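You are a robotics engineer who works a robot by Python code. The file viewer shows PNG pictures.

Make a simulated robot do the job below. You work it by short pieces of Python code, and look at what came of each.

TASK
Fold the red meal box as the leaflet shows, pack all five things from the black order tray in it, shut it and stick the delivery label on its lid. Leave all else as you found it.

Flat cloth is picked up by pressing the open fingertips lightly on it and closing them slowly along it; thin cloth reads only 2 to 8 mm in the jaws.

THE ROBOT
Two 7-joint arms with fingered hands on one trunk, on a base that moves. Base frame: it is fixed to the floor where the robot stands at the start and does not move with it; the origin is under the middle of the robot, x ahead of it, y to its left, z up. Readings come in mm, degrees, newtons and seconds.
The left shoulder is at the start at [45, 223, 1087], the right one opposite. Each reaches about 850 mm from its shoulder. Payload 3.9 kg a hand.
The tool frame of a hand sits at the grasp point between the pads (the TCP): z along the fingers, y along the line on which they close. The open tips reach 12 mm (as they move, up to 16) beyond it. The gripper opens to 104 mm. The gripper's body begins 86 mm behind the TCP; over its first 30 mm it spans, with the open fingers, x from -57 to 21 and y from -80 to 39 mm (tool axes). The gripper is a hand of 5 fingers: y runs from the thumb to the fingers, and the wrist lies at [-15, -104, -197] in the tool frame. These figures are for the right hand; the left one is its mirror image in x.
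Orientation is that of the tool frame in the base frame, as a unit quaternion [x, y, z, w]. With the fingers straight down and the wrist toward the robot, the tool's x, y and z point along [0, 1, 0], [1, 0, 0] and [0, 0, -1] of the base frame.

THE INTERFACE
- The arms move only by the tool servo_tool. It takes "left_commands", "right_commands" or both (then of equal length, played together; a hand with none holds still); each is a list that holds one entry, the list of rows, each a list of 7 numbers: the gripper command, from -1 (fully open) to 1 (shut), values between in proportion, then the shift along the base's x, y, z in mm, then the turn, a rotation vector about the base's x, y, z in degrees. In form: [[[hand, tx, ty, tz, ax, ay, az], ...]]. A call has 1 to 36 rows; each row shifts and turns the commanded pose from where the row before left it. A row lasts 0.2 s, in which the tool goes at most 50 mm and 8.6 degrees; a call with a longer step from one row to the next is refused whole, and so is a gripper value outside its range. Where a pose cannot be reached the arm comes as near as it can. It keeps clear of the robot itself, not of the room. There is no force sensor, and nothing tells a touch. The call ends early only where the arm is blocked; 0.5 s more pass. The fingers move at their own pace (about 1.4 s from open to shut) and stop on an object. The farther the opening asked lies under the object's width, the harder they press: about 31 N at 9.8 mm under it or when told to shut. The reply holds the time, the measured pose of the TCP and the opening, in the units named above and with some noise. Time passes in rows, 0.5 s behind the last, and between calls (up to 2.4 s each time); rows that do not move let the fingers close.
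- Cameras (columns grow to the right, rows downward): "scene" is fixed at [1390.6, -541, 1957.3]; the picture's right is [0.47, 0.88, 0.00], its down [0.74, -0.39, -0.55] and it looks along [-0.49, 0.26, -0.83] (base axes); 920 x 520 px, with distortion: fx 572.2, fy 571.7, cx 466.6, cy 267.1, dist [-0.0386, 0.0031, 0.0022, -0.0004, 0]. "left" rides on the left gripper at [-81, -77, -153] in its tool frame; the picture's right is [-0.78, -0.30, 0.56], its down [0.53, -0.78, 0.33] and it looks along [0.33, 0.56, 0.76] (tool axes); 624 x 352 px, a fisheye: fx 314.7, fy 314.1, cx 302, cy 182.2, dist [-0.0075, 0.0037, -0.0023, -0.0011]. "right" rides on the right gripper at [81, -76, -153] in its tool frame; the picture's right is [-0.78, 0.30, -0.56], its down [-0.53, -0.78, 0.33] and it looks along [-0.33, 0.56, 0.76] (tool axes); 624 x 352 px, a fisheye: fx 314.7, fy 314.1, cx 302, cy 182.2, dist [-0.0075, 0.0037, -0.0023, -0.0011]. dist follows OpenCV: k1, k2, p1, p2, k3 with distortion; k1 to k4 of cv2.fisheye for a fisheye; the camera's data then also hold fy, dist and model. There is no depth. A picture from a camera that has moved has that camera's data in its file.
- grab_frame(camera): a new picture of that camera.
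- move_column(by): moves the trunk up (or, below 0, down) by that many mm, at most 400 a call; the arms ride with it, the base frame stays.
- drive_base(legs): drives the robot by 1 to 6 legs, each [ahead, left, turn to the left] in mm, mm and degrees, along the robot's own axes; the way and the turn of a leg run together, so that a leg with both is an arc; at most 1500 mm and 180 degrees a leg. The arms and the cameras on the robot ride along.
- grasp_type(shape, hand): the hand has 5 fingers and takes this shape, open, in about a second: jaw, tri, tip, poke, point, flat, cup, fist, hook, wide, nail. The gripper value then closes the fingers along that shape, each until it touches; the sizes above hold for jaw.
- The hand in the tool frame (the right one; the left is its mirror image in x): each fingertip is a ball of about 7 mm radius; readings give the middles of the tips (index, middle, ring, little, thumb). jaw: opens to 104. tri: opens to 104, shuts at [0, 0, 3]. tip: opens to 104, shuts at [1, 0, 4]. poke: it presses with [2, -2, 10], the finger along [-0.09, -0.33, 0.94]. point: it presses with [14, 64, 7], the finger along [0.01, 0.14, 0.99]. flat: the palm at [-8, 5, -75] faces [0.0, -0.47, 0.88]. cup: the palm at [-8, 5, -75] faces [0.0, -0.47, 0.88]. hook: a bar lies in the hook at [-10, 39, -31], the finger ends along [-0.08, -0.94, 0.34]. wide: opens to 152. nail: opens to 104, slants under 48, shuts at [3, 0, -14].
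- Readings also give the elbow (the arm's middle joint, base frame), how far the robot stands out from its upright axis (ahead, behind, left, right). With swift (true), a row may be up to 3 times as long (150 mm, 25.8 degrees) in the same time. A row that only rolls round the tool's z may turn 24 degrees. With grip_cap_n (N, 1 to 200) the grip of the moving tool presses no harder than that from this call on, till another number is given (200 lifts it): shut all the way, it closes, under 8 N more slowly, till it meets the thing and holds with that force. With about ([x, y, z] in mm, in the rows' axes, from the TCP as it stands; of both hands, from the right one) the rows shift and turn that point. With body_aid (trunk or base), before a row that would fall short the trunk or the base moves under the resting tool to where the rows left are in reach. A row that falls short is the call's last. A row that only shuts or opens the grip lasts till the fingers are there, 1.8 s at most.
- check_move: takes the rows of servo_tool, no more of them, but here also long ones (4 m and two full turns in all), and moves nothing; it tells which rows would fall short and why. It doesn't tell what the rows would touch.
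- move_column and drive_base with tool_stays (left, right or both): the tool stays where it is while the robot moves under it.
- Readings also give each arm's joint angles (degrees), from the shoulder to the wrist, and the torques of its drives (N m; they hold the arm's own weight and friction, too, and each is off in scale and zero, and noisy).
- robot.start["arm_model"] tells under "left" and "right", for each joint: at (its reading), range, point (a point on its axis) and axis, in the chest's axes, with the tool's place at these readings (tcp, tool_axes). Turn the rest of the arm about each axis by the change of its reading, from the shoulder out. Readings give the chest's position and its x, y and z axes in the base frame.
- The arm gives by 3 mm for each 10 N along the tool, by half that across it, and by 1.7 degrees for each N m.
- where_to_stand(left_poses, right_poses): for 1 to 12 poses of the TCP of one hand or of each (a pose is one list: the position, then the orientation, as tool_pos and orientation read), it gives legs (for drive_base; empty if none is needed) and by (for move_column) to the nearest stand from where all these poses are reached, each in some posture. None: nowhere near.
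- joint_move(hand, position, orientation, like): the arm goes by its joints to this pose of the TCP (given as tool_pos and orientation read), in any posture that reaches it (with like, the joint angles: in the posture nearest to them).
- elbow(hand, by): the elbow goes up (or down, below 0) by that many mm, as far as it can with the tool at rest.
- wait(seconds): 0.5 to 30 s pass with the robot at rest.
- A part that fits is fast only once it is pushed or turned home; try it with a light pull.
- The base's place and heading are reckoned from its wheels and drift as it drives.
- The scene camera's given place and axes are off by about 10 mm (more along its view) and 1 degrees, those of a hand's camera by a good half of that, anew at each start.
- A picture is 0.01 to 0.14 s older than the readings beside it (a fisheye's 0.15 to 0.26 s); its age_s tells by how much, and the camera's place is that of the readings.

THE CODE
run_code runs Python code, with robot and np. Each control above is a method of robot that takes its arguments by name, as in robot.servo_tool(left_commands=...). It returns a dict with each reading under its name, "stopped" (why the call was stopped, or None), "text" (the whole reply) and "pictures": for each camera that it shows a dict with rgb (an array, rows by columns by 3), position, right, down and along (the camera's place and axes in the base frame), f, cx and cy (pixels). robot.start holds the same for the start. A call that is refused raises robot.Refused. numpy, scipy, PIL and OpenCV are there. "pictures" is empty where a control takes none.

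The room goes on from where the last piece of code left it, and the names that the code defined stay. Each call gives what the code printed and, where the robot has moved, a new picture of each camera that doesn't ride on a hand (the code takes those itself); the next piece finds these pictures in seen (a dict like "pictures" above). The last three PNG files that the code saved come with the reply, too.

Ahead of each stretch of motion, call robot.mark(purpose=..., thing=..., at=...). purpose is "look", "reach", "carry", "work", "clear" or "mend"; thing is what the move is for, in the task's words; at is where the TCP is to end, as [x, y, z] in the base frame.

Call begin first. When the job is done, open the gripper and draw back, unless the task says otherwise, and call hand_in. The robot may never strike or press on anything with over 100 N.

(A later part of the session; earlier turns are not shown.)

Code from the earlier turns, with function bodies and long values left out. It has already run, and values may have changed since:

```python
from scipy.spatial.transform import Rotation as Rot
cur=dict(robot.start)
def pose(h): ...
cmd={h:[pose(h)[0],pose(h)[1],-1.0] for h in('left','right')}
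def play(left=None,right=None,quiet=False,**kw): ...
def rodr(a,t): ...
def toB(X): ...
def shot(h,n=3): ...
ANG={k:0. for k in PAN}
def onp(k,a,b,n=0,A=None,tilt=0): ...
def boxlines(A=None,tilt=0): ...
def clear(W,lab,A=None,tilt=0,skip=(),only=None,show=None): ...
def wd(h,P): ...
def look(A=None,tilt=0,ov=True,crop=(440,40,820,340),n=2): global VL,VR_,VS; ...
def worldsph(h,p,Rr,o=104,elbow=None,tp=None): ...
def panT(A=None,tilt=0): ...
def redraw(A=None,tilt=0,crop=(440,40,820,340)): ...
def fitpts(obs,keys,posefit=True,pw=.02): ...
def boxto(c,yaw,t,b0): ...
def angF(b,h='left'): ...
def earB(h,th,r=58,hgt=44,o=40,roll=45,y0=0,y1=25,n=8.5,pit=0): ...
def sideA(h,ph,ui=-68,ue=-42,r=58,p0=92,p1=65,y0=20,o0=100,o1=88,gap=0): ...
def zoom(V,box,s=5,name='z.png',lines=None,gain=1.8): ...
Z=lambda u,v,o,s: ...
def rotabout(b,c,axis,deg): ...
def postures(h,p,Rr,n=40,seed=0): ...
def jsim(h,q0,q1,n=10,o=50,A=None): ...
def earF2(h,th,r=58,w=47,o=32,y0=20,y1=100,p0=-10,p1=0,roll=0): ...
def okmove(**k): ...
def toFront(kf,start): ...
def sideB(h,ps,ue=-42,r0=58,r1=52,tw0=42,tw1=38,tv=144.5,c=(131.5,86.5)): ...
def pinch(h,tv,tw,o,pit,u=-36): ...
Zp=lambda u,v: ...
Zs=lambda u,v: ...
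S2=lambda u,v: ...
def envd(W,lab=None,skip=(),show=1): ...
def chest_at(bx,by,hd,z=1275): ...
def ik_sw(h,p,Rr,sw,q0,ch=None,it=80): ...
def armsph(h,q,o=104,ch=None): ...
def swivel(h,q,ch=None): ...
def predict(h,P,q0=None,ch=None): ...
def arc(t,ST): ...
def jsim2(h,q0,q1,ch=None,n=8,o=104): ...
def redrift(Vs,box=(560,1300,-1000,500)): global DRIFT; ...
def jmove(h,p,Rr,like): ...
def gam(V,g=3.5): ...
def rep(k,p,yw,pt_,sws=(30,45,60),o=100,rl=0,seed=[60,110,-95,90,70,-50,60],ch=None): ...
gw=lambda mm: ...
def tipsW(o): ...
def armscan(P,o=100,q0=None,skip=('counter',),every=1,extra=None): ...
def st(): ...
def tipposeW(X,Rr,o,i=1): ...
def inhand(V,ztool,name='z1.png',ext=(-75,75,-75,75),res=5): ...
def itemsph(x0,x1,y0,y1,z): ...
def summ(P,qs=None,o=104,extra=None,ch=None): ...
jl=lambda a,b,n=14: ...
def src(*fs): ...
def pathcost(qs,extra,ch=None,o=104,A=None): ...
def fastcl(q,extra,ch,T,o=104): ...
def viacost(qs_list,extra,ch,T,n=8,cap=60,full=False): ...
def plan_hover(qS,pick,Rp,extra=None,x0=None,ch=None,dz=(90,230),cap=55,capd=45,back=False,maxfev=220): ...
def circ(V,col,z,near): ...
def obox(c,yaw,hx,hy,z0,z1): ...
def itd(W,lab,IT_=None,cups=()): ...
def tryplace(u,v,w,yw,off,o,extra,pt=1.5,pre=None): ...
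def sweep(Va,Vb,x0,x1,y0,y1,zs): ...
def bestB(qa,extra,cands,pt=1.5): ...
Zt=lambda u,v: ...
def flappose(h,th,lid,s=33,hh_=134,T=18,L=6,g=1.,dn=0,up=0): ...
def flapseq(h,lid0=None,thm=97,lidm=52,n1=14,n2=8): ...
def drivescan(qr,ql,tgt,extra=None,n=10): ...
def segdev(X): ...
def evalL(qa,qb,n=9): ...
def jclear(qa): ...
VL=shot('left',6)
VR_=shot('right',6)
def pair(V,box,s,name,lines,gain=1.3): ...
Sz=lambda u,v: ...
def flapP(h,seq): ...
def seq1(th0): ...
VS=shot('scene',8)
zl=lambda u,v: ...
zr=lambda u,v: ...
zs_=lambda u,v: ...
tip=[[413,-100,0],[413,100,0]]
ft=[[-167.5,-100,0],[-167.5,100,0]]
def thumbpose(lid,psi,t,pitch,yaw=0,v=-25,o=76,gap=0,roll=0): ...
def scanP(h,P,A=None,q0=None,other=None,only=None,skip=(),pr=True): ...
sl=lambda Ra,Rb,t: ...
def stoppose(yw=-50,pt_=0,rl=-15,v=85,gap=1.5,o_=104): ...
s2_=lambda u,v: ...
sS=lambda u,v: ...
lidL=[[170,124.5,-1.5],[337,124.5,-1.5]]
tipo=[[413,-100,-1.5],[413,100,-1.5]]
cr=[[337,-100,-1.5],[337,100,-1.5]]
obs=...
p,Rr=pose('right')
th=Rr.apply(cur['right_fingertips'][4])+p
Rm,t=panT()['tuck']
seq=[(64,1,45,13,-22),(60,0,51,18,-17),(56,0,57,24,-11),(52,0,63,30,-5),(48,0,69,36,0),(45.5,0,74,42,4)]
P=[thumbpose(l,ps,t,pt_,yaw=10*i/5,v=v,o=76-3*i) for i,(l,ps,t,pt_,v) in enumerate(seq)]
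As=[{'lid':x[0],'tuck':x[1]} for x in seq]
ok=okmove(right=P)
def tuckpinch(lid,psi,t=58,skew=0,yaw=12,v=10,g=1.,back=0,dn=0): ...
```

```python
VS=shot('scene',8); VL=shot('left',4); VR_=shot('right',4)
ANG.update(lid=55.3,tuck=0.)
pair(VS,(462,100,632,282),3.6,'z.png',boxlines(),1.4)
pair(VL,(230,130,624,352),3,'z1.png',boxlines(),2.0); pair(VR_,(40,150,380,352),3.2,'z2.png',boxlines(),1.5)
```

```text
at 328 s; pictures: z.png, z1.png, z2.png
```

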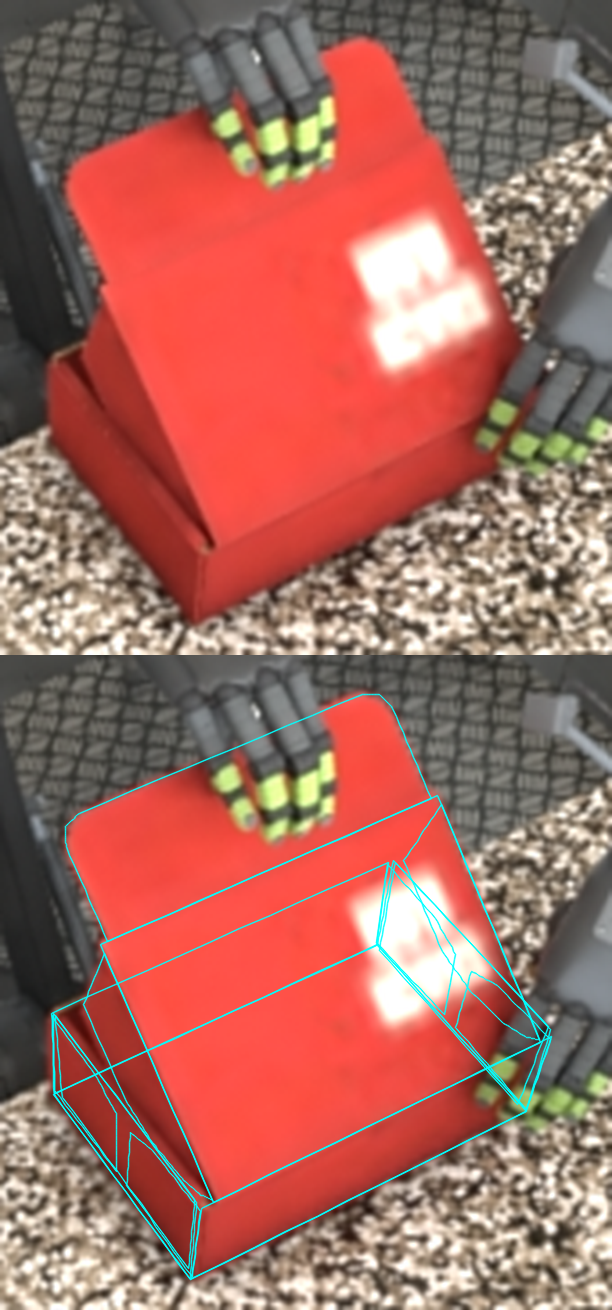

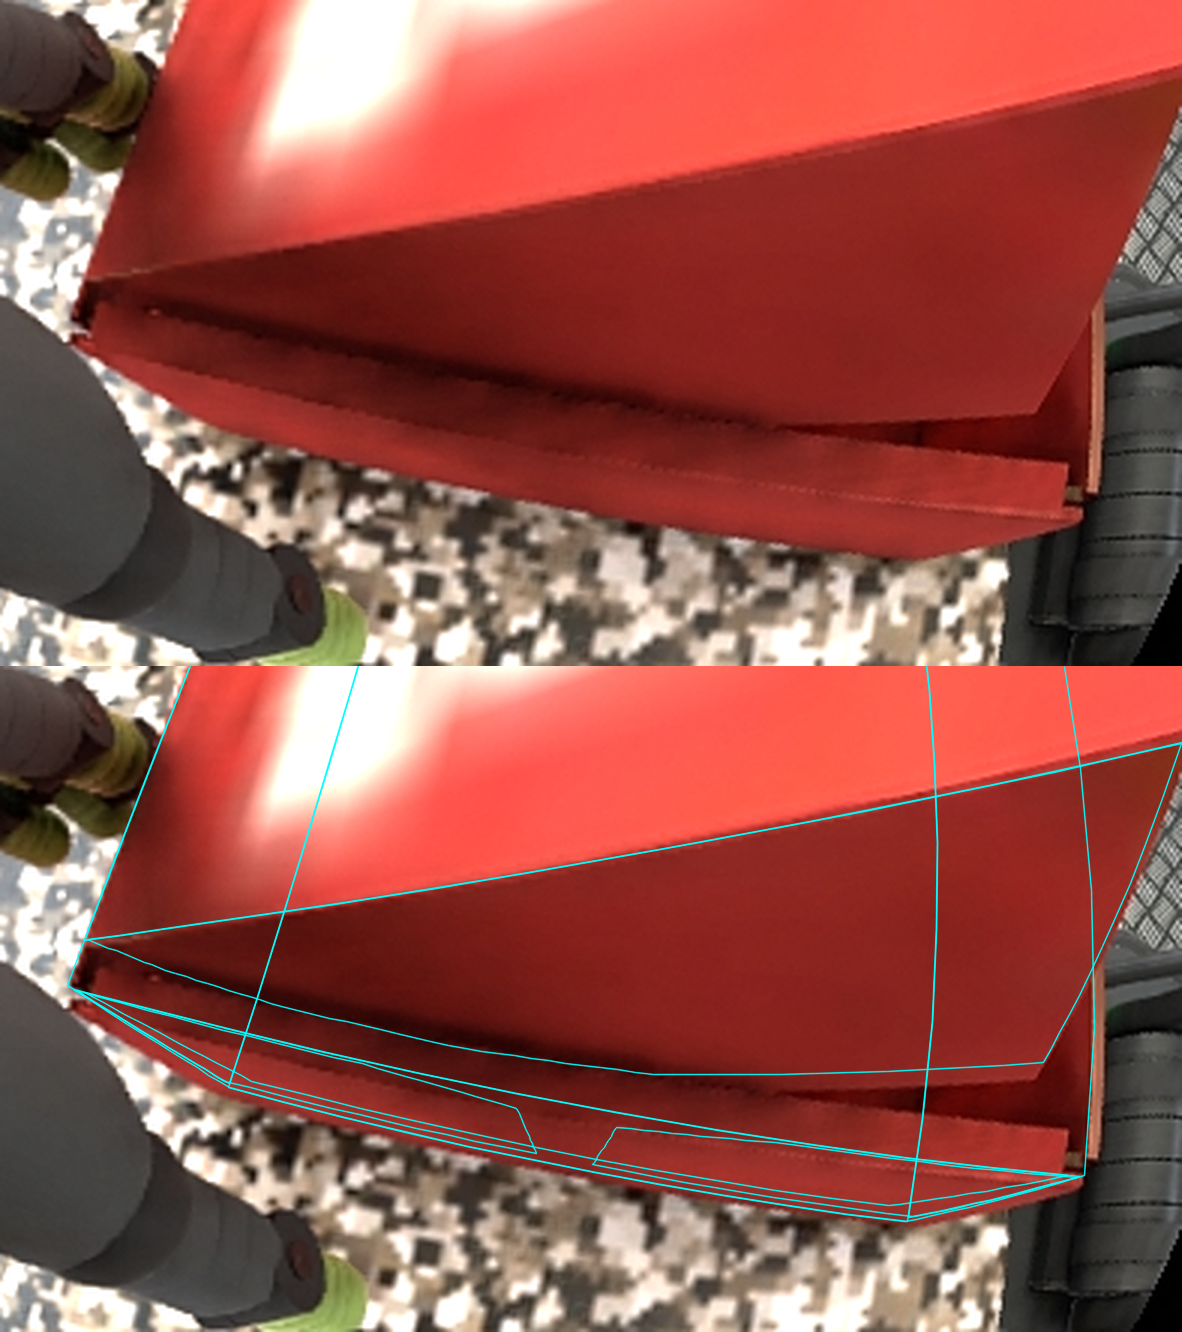

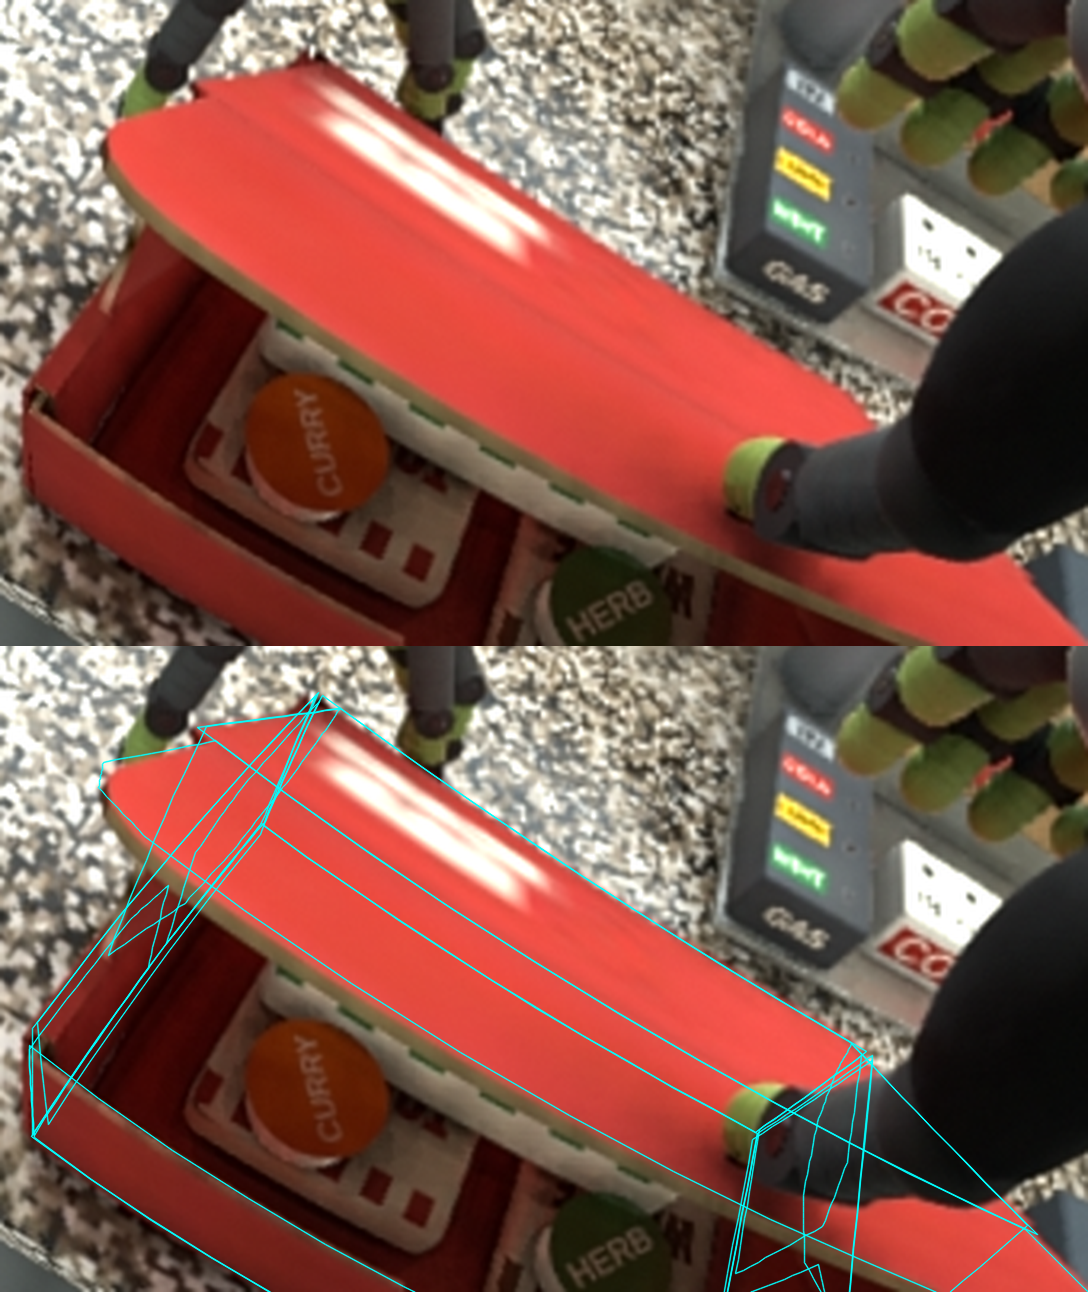

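```python
zl=lambda u,v: Z(u,v,(230,130),3); zr=lambda u,v: Z(u,v,(40,150),3.2)
obs=[(VL,'lid',lidL,zl(400,228)),(VL,'lid',lidL,zl(1100,84)),(VL,'lid',[168.5,124,-1.5],zl(87,283)),(VL,'front',ft,zl(1097,330)),(VL,'front',ft,zl(1095,480)),
(VR_,'tuck',tip,zr(300,320)),(VR_,'tuck',tip,zr(700,555)),(VR_,'lid',[337,124,-1.5],zr(195,90)),(VR_,'front',ft,zr(100,465)),(VR_,'front',ft,zr(380,628)),
(VS,'base',[88,-134,-1.5],zs_(195,622)),(VS,'base',[-88,-134,-1.5],zs_(50,440)),(VS,'lid',[337,-123,-1.5],zs_(103,290)),(VS,'lid',[337,123,-1.5],zs_(435,137)),(VS,'tuck',tipo,zs_(130,135)),(VS,'tuck',tipo,zs_(350,42))]
fitpts(obs,['lid','tuck'])
def loc(X,A=None,k='tuck'): Rm,t=panT(A)[k]; L_=(np.array(X)-t)@Rm; return np.c_[L_[...,0]-(337 if k=='tuck' else 168.5),L_[...,1],-L_[...,2]].round(1)
p,Rr=pose('right'); print(loc(Rr.apply(cur['right_fingertips'])+p))
H=[thumbpose(57,0,66,25,yaw=6,v=-6,o=54),thumbpose(57.5,0,78,26,yaw=8,v=-2,o=42),thumbpose(57.5,0,89,28,yaw=9,v=2,o=38)]
def fingerpose(lid,psi,t,pitch,o,yaw=10,v=10,gap=0,skewyaw=None):
    X=onp('tuck',337+t,v,-(1.8+7+gap),{'lid':lid,'tuck':psi}); al=88+lid-90+psi
    Rr=tuckpinch(lid,psi,skew=pitch-al,yaw=yaw)[1]; tp=tipsW(o); f=(tp[0]+tp[1])/2*[0,1,1]
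    return [X-Rr.apply(f),Rr,gw(o)]
H+=[fingerpose(47,0,61,35,36,v=5),fingerpose(48,0,59,43,30,v=8),fingerpose(49,0,58,50,22,v=10)]
bP=tuckpinch(50.5,0,t=58,skew=4,yaw=10); H+=[[bP[0],bP[1],gw(10)],bP]
for b in H:
    o_=(1-b[2])*76; tp=b[1].apply(tipsW(o_))+b[0]; zz=b[1].apply([0,0,1])
    print(toB(b[0]).round(),'pitch',round(np.degrees(np.arctan2(zz[0],-zz[2]))),'o',round(o_),'rel lid57',loc(tp[[0,1,4]],{'lid':57.5,'tuck':0})[:,[0,2]].tolist(),'rel lid47',loc(tp[[0,1,4]],{'lid':47,'tuck':0})[:,[0,2]].tolist())
print([round(np.degrees((b[1]*a[1].inv()).magnitude()),1) for a,b in zip([cmd['right']]+H[:-1],H)])
scanP('right',H,[{'lid':l,'tuck':0} for l in(57,57.5,57.5,47,48,49,50.5,50.5)],skip=['tip4','tip0','tip1']); print(okmove(right=H))
```

```text
rms 0.61 c [723.  -21.2 880.2] yaw 1.7 {'lid': 55.6, 'tuck': 0.3}
[[ 15.2   1.9  81. ]
 [ 13.9 -13.8  82.1]
 [ 16.3 -31.6  85. ]
 [ 27.9 -44.2  90.2]
 [ 56.6  -7.8   9.2]]
[-67.  -3. 242.] pitch 25 o 54 rel lid57 [[30.8, 69.2], [28.9, 70.0], [65.9, 10.8]] rel lid47 [[40.1, 31.8], [38.4, 32.8], [64.0, -32.1]]
[-84.   1. 245.] pitch 26 o 42 rel lid57 [[50.2, 57.2], [47.9, 58.3], [78.0, 8.8]] rel lid47 [[56.9, 16.4], [54.9, 17.9], [75.5, -36.3]]
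[-96.   6. 252.] pitch 28 o 38 rel lid57 [[64.9, 54.5], [62.4, 55.8], [89.0, 8.8]] rel lid47 [[70.9, 11.0], [68.7, 12.8], [86.3, -38.3]]
[-89.   4. 241.] pitch 35 o 36 rel lid57 [[56.7, 50.9], [53.6, 49.7], [74.5, 3.1]] rel lid47 [[62.2, 9.0], [59.0, 8.4], [71.0, -41.2]]
[-87.   7. 236.] pitch 43 o 30 rel lid57 [[55.6, 46.5], [52.4, 45.8], [65.3, 2.5]] rel lid47 [[60.3, 4.9], [57.1, 4.8], [61.8, -40.1]]
[-85.   9. 233.] pitch 50 o 22 rel lid57 [[55.4, 42.3], [52.2, 42.0], [58.8, 5.5]] rel lid47 [[59.3, 0.8], [56.2, 1.1], [56.0, -36.1]]
[-83.   9. 236.] pitch 52 o 10 rel lid57 [[56.3, 39.6], [53.3, 39.5], [57.6, 14.7]] rel lid47 [[59.8, -2.0], [56.8, -1.6], [56.5, -26.8]]
[-83.   9. 236.] pitch 52 o 0 rel lid57 [[56.5, 34.6], [53.5, 34.5], [57.2, 19.6]] rel lid47 [[59.0, -7.0], [56.1, -6.6], [57.0, -21.8]]
[np.float64(3.0), np.float64(2.2), np.float64(2.2), np.float64(11.6), np.float64(8.0), np.float64(7.0), np.float64(2.5), np.float64(0.0)]
0 [-67, -3, 242] [81, 25, -87, 128, 21, -97, 89] mg 16 err 0.0 d 311 (1.5, 'thumb', 'tuck') (218, 'counter', 'tip4') 
1 [-84, 1, 245] [82, 25, -87, 132, 20, -98, 89] mg 12 err 0.0 d 295 (4.6, 'thumb', 'tuck') (224, 'counter', 'tip4') 
2 [-96, 6, 252] [82, 25, -88, 134, 18, -100, 90] mg 10 err 0.0 d 283 (13.5, 'thumb', 'tuck') (230, 'counter', 'tip4') 
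3 [-89, 4, 241] [77, 26, -92, 135, 3, -100, 99] mg 9 err 0.0 d 278 (1.6, 'tip2', 'tuck') (217, 'counter', 'tip4') 
4 [-87, 7, 236] [75, 25, -99, 134, -10, -101, 101] mg 10 err 0.0 d 282 (1.7, 'tip2', 'tuck') (211, 'counter', 'tip4') 
5 [-85, 9, 233] [74, 24, -105, 133, -21, -103, 102] mg 11 err 0.0 d 290 (1.8, 'tip2', 'tuck') (210, 'counter', 'tip4') 
6 [-83, 9, 236] [74, 24, -106, 132, -24, -103, 102] mg 12 err 0.0 d 293 (5.1, 'tip2', 'tuck') (217, 'counter', 'tip4') 
7 [-83, 9, 236] [74, 24, -106, 132, -24, -103, 102] mg 12 err 0.0 d 293 (0.1, 'tip2', 'tuck') (221, 'counter', 'thumb') 
(True, 'every row is in reach')
at 328 s; pictures: scene
```

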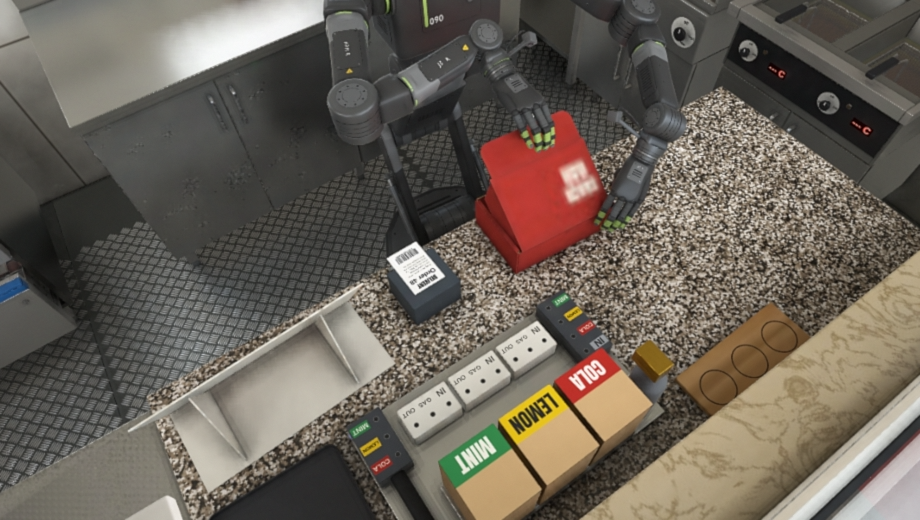

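```python
H=[thumbpose(56.5,0,66,22,yaw=6,v=-5,o=56),thumbpose(57.5,0,77,21,yaw=7,v=-1,o=44),thumbpose(58,0,88,21,yaw=8,v=2,o=40),thumbpose(59.5,0,89,23,yaw=8,v=3,o=40)]
for b in H: o_=(1-b[2])*76; tp=b[1].apply(tipsW(o_))+b[0]; print(loc(tp[[0,1,4]],{'lid':47,'tuck':0})[:,[0,2]].tolist())
robot.mark(purpose='reach',thing='front tuck flap of the lid',at=bP[0].round().tolist())
play(right=H)
ANG.update(lid=48.5,tuck=0)
look(crop=(440,70,720,300)); look(crop=(440,70,720,300))
```

```text
[[36.3, 34.2], [34.5, 35.3], [64.2, -30.0]]
[[50.4, 16.6], [48.5, 17.9], [74.5, -36.1]]
[[62.6, 8.6], [60.6, 10.1], [85.0, -40.3]]
[[64.2, 2.5], [62.2, 4.1], [84.8, -47.1]]
left [789.  106.4 945.3] err [ 0.  -0.   0.4] ang [0.1 0.  0. ] open 101.0 jaw q [70.4, 29.7, -79.8, 58.4, 107.2, -54.5, -31.2]
right [ 624.9  -18.4 1123.3] err [ 0.6 -0.7  0.5] ang [-0.1 -0.1 -0.1] open 37.7 wide q [82.0, 23.5, -86.1, 132.7, 24.4, -101.3, 90.0]
t 329.7 base [216.5, -26.2, 0.3] trunk [-394.0, -3.0] chest [188.4, -20.7, 1280.2]
at 330 s; pictures: scene, l.png, r.png, s.png
```

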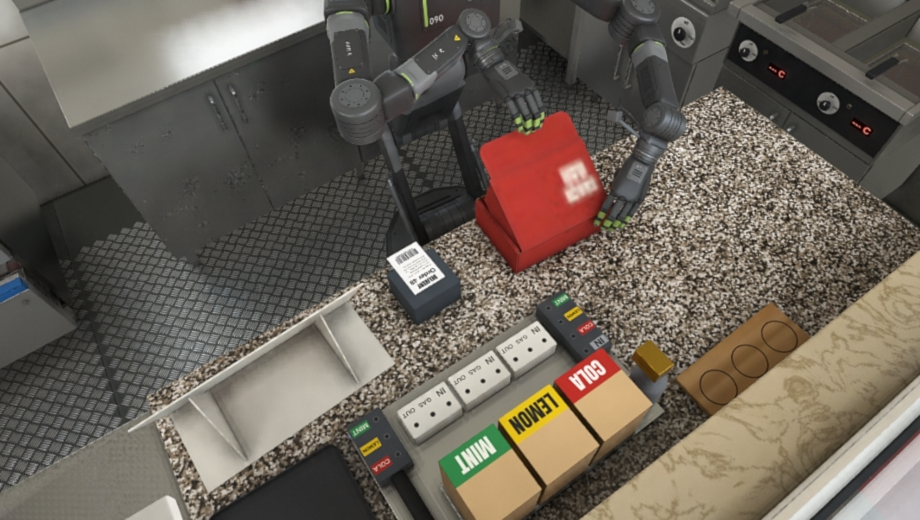

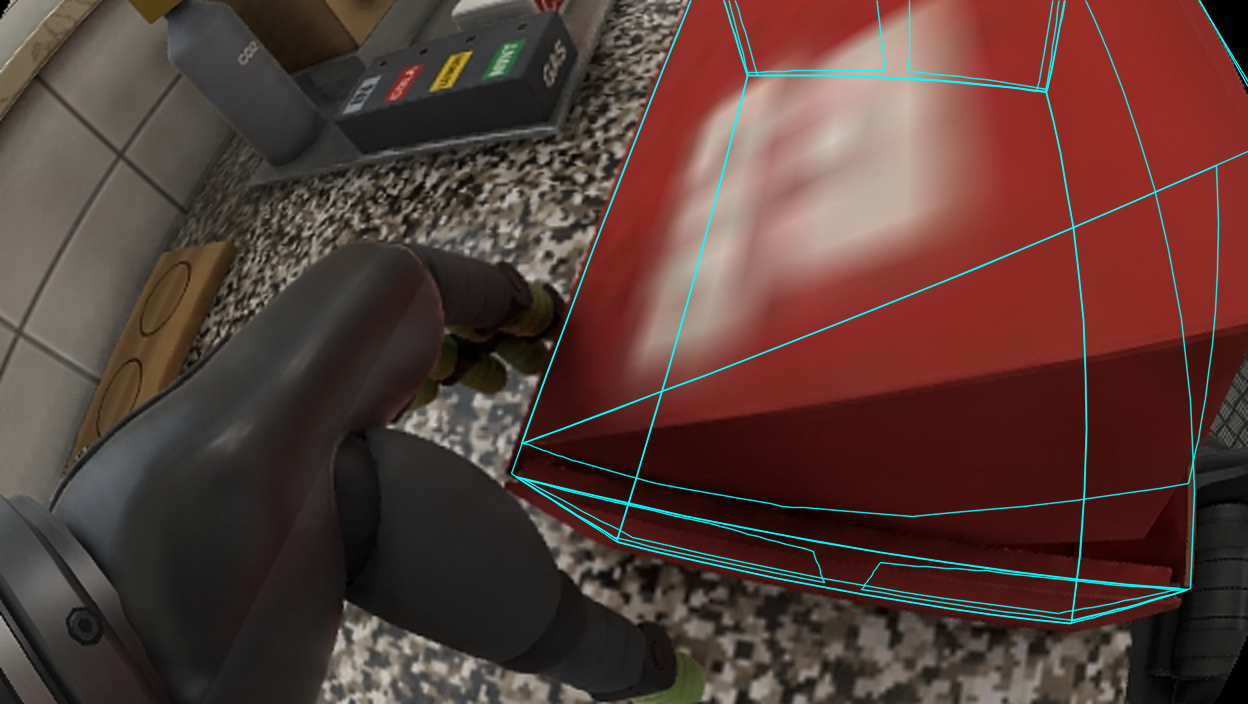

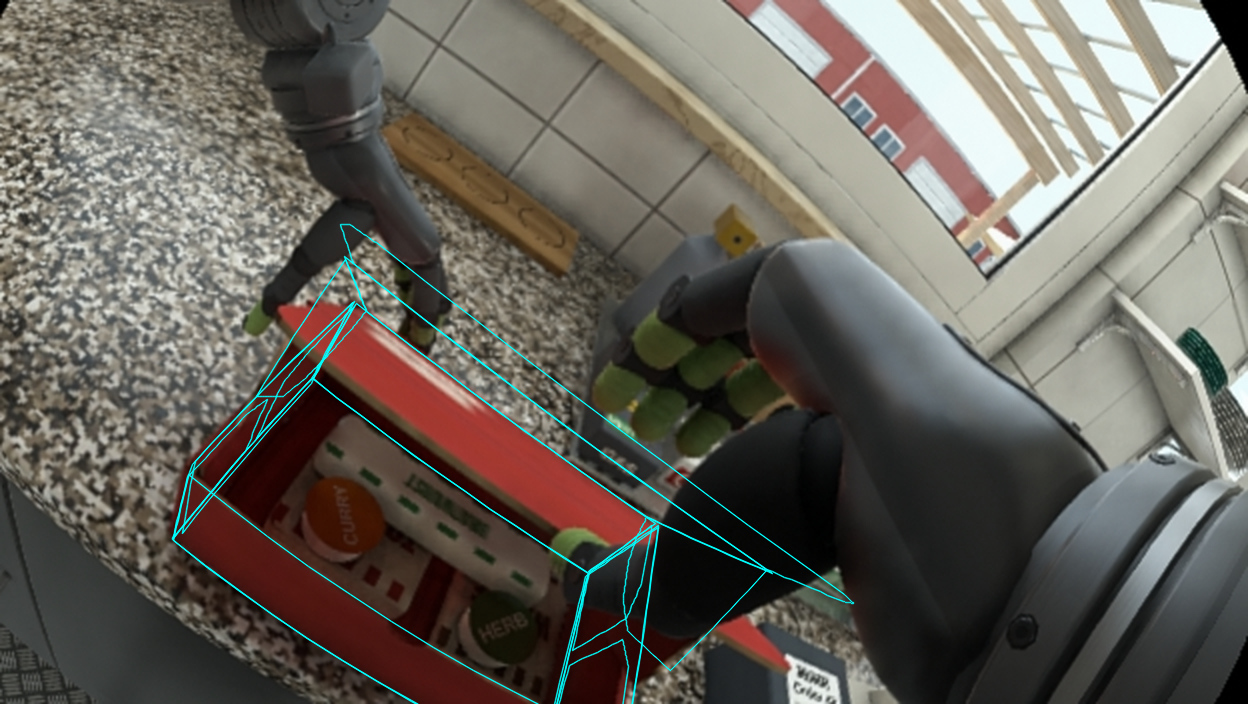

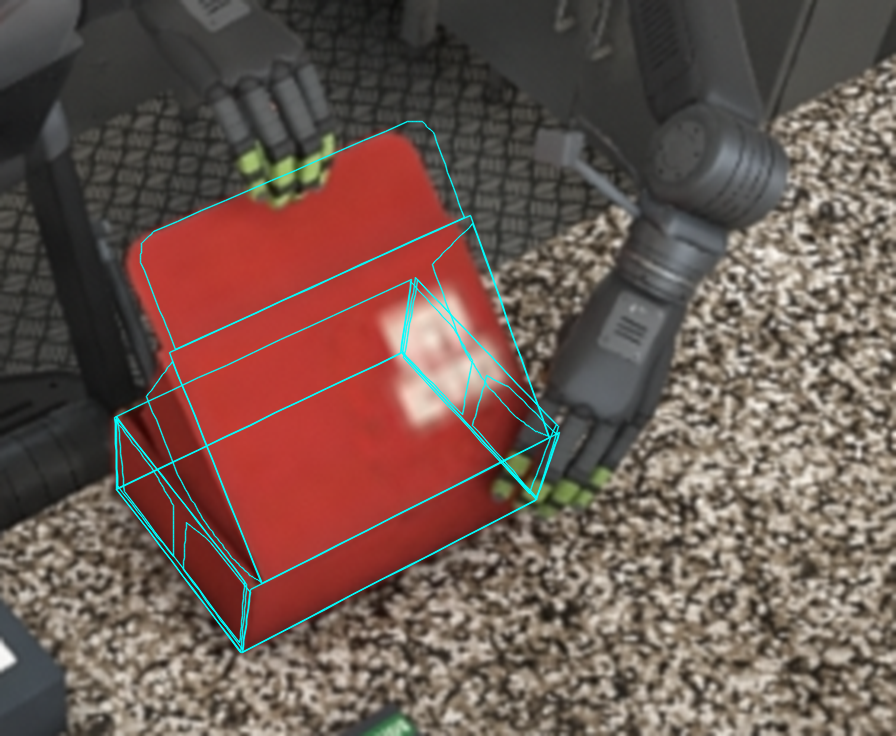

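```python
VS=shot('scene',6); VL=shot('left',3); VR_=shot('right',4)
obs=[(VL,'lid',lidL,s2_(700,424)),(VL,'lid',lidL,s2_(1200,332)),(VR_,'tuck',tip,s2_(400,425)),(VR_,'tuck',tip,s2_(540,528)),(VR_,'tuck',tip,s2_(745,647)),(VS,'tuck',tipo,sS(170,221)),(VS,'tuck',tipo,sS(370,138))]
fitpts(obs,['lid','tuck'],posefit=False)
p,Rr=pose('right'); print(loc(Rr.apply(cur['right_fingertips'])+p))
pair(VR_,(200,170,420,352),4.5,'z.png',boxlines(),1.6)
```

```text
rms 0.59 c [723.  -21.2 880.2] yaw 1.7 {'lid': 56.6, 'tuck': 2.2}
[[ 58.7  15.1  43.9]
 [ 57.1  -1.5  44.4]
 [ 56.6 -18.5  49.5]
 [ 64.7 -32.6  59.7]
 [ 86.8   3.    4.1]]
at 330 s; pictures: z.png
```

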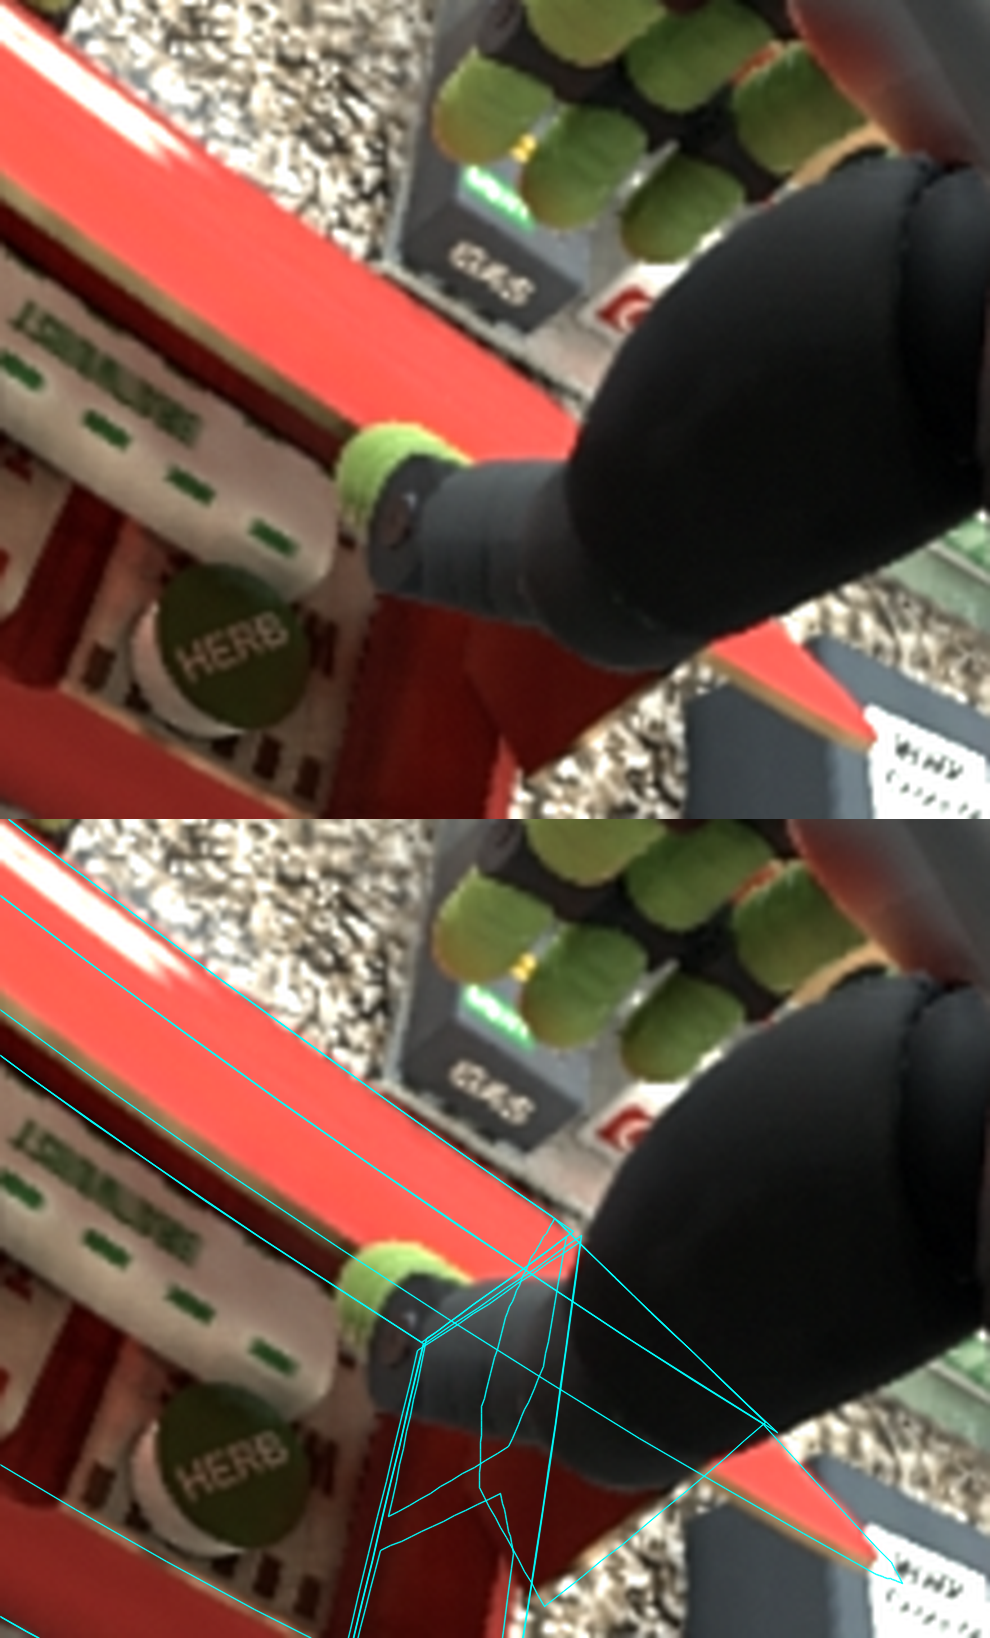

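```python
A0={'lid':56.6,'tuck':2.}
def thp(t,n,pitch,o,v,yaw=9):
    X=onp('tuck',337+t,v,-n,A0); Rr=tuckpinch(56.6,2,skew=pitch-56.6,yaw=yaw)[1]; return [X-Rr.apply(tipsW(o)[4]),Rr,gw(o)]
Rn=pose('right')[1]
H=[thp(92,-5,27,39,4),thp(87,-18,34,39,6),thp(74,-22,42,35,8),thp(63,-19,50,27,9)]
H[0][1]=sl(cmd['right'][1],H[1][1],.5); H[0][0]=onp('tuck',337+92,4,5,A0)-H[0][1].apply(tipsW(39)[4])
bP=tuckpinch(56,2,t=57,skew=1,yaw=9); H+=[[bP[0],bP[1],gw(16)],bP]
for b in H: o_=(1-b[2])*76; tp=b[1].apply(tipsW(o_))+b[0]; print(loc(tp[[0,1,2,4]],A0)[:,[0,2]].tolist())
print([round(np.degrees((b[1]*a[1].inv()).magnitude()),1) for a,b in zip([cmd['right']]+H[:-1],H)])
FS=[(56,2,1),(55,8,4),(54,15,6),(53,22,8),(52,30,9),(51,39,8),(50,48,6),(48.5,57,2),(47,66,-3),(46,75,-9),(45,84,-15),(44,92,-21)]
PF=[tuckpinch(l,ps,t=57,skew=sk,yaw=9) for l,ps,sk in FS[1:]]
print([round(np.degrees((b[1]*a[1].inv()).magnitude()),1) for a,b in zip([H[-1]]+PF[:-1],PF)])
scanP('right',H+PF,[A0]*6+[{'lid':l,'tuck':ps} for l,ps,_ in FS[1:]],skip=['tip4','tip0','tip1','tip2']); print(okmove(right=H+PF))
```

```text
[[66.7, 42.1], [64.2, 42.1], [65.1, 44.9], [92.0, -5.0]]
[[66.2, 31.8], [63.4, 30.7], [64.3, 32.1], [87.0, -18.0]]
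[[61.3, 26.4], [58.5, 25.6], [59.6, 26.9], [74.0, -22.0]]
[[58.1, 22.7], [55.2, 22.4], [56.5, 23.5], [63.0, -19.0]]
[[57.6, 17.4], [54.8, 17.4], [56.2, 18.4], [57.5, -13.6]]
[[57.4, 9.4], [54.8, 9.4], [56.2, 10.4], [57.4, -5.6]]
[np.float64(7.0), np.float64(7.0), np.float64(8.0), np.float64(8.0), np.float64(7.0), np.float64(0.0)]
[np.float64(8.0), np.float64(8.0), np.float64(8.0), np.float64(8.0), np.float64(7.0), np.float64(6.0), np.float64(3.5), np.float64(2.5), np.float64(2.0), np.float64(2.0), np.float64(1.0)]
0 [-105, 6, 243] [80, 24, -89, 136, 15, -103, 95] mg 8 err 0.0 d 275 (14.6, 'thumb', 'tuck') (221, 'counter', 'tip4') 
1 [-109, 6, 231] [77, 24, -95, 137, 3, -105, 101] mg 7 err 0.0 d 267 (16.6, 'thumb', 'tuck') (208, 'counter', 'tip4') 
2 [-105, 8, 222] [75, 23, -103, 136, -11, -106, 103] mg 8 err 0.0 d 275 (14.6, 'thumb', 'tuck') (197, 'counter', 'tip4') 
3 [-99, 9, 218] [74, 22, -109, 133, -23, -107, 104] mg 8 err 0.0 d 288 (12.3, 'thumb', 'tuck') (193, 'counter', 'tip4') 
4 [-97, 9, 216] [74, 20, -114, 130, -32, -109, 106] mg 6 err 0.0 d 302 (7.8, 'thumb', 'tuck') (194, 'counter', 'thumb') 
5 [-97, 9, 216] [74, 20, -114, 130, -32, -109, 106] mg 6 err 0.0 d 302 (0.4, 'thumb', 'tuck') (200, 'counter', 'thumb') 
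6 [-98, 9, 214] [73, 18, -120, 126, -42, -112, 107] mg 3 err 0.0 d 321 (1.4, 'tip3', 'tuck') (193, 'counter', 'thumb') 
7 [-99, 9, 210] [72, 17, -124, 121, -52, -114, 108] mg 1 err 0.0 d 344 (1.0, 'tip3', 'tuck') (180, 'counter', 'thumb') 
8 [-100, 9, 207] [69, 16, -126, 115, -61, -115, 108] mg 0 err 0.2 d 371 (0.7, 'tip3', 'tuck') (168, 'counter', 'thumb') 
9 [-99, 9, 202] [65, 16, -127, 108, -70, -115, 108] mg 0 err 0.2 d 402 (0.5, 'tip3', 'tuck') (153, 'counter', 'thumb') 
10 [-98, 9, 196] [62, 15, -126, 101, -78, -115, 109] mg 0 err 0.2 d 431 (0.7, 'tip3', 'tuck') (135, 'counter', 'thumb') 
11 [-96, 9, 190] [60, 14, -125, 94, -83, -115, 111] mg 0 err 0.1 d 458 (1.0, 'tip3', 'tuck') (113, 'counter', 'wrist') 
12 [-92, 9, 185] [58, 14, -124, 89, -86, -115, 113] mg 0 err 0.1 d 476 (1.7, 'tip3', 'tuck') (96, 'counter', 'wrist') 
13 [-86, 9, 181] [57, 13, -123, 85, -88, -115, 115] mg 0 err 0.1 d 491 (2.4, 'thumb', 'tuck') (82, 'counter', 'wrist') 
14 [-81, 9, 176] [56, 12, -122, 81, -90, -115, 117] mg 0 err 0.2 d 505 (1.6, 'thumb', 'tuck') (69, 'counter', 'wrist') 
15 [-74, 9, 171] [54, 12, -121, 76, -91, -115, 119] mg 0 err 0.2 d 519 (0.6, 'thumb', 'tuck') (55, 'counter', 'wrist') 
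16 [-68, 9, 168] [54, 11, -120, 73, -91, -115, 121] mg 0 err 0.2 d 529 (-0.4, 'thumb', 'tuck') (45, 'counter', 'wrist') 
(True, 'every row is in reach')
at 330 s; pictures: scene
```

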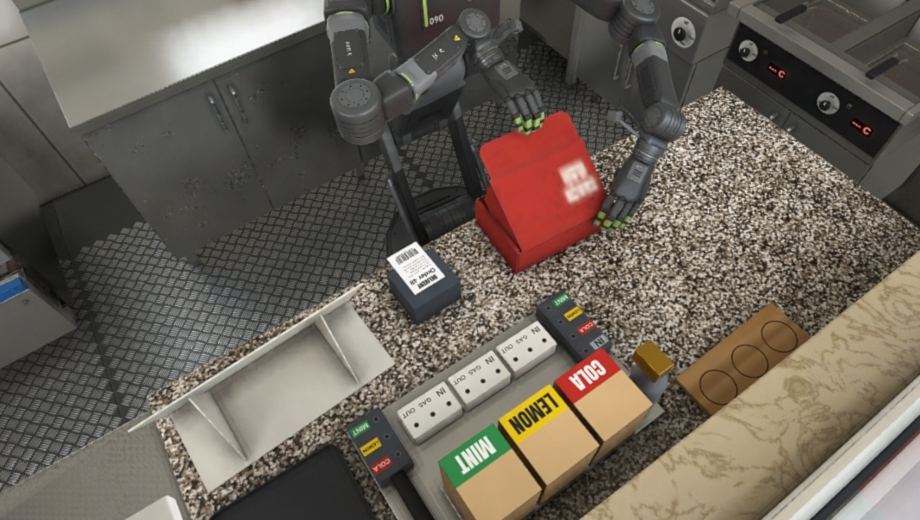

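```python
robot.mark(purpose='reach',thing='front tuck flap of the lid',at=bP[0].round().tolist())
play(right=H,grip_cap_n=22); print(cur['right_fingertips'])
ANG.update(lid=56,tuck=2)
look(crop=(440,70,720,300)); print(okmove(right=PF))
```

```text
left [789.1 106.  945.3] err [ 0.1 -0.4  0.4] ang [0.1 0.  0. ] open 101.0 jaw q [70.4, 29.7, -79.8, 58.4, 107.2, -54.4, -31.2]
right [ 627.1  -14.9 1099.1] err [ 1.4 -0.3  2.7] ang [-0.2 -0.   0.3] open 1.1 wide q [71.5, 21.4, -111.6, 130.9, -33.8, -107.4, 102.4]
t 332.9 base [216.5, -26.3, 0.3] trunk [-394.0, -3.0] chest [188.6, -21.0, 1280.2]
[[8.3, 4.7, 3.9], [-9.8, 4.7, 2.9], [-26.8, 3.5, 0.9], [-43.0, 4.7, -11.9], [1.3, -9.0, 3.1]]
(True, 'every row is in reach')
at 333 s; pictures: scene, l.png, r.png, s.png
```

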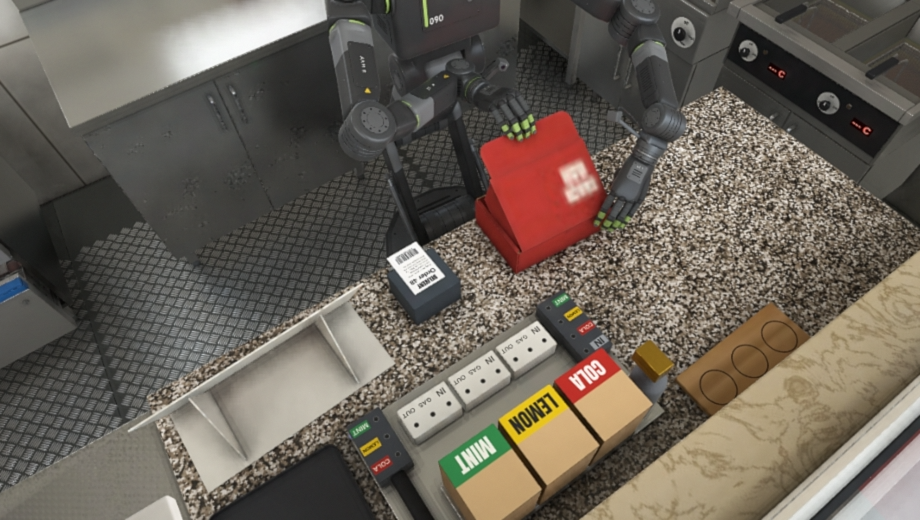

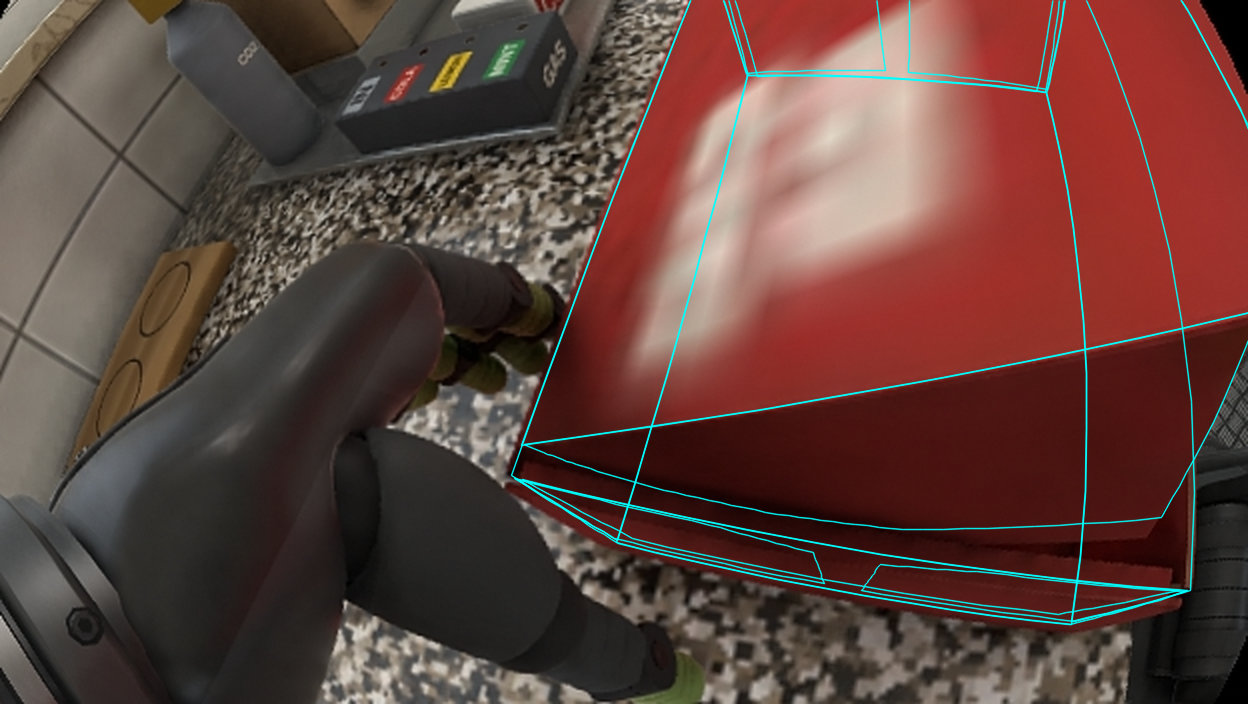

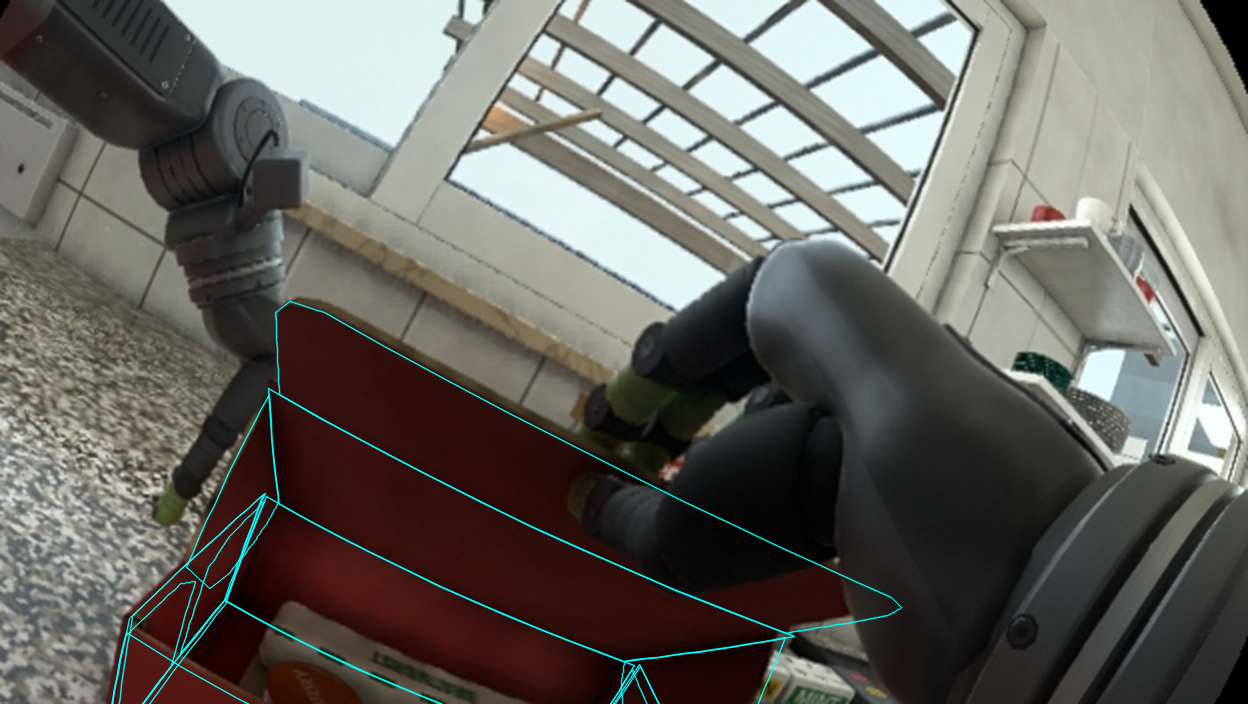

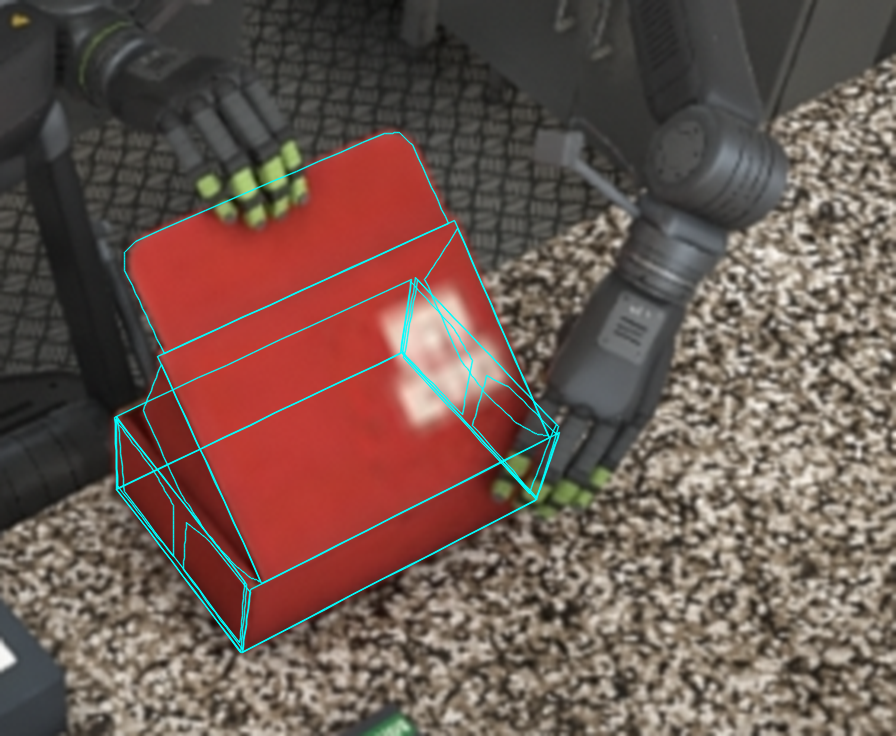

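```python
robot.mark(purpose='work',thing='front tuck flap of the lid',at=PF[-1][0].round().tolist())
play(right=PF,grip_cap_n=22); print(cur['right_fingertips'],cur['right_joint torques'])
ANG.update(lid=44,tuck=92)
look(crop=(440,70,720,300)); look(crop=(440,70,720,300))
```

```text
left [792.7 107.9 946.9] err [3.7 1.5 2. ] ang [-0.3 -0.2  0.7] open 101.1 jaw q [70.5, 29.7, -79.7, 58.1, 107.1, -54.1, -30.7]
right [ 652.9  -13.4 1051. ] err [-2.3  0.3  3.1] ang [-0.3 -0.5  0.1] open 1.2 wide q [43.6, 15.3, -102.2, 74.4, -106.3, -103.0, 122.1]
t 335.6 base [216.6, -26.2, 0.3] trunk [-394.0, -3.0] chest [188.2, -21.0, 1280.2]
[[3.5, 3.8, 3.1], [-9.5, 5.1, 2.6], [-27.5, 4.1, 0.3], [-40.6, 3.6, -12.9], [-1.0, -8.7, 2.1]] [9.76, -3.29, 4.01, 1.36, 0.73, 0.49, 0.11]
at 336 s; pictures: scene, l.png, r.png, s.png
```

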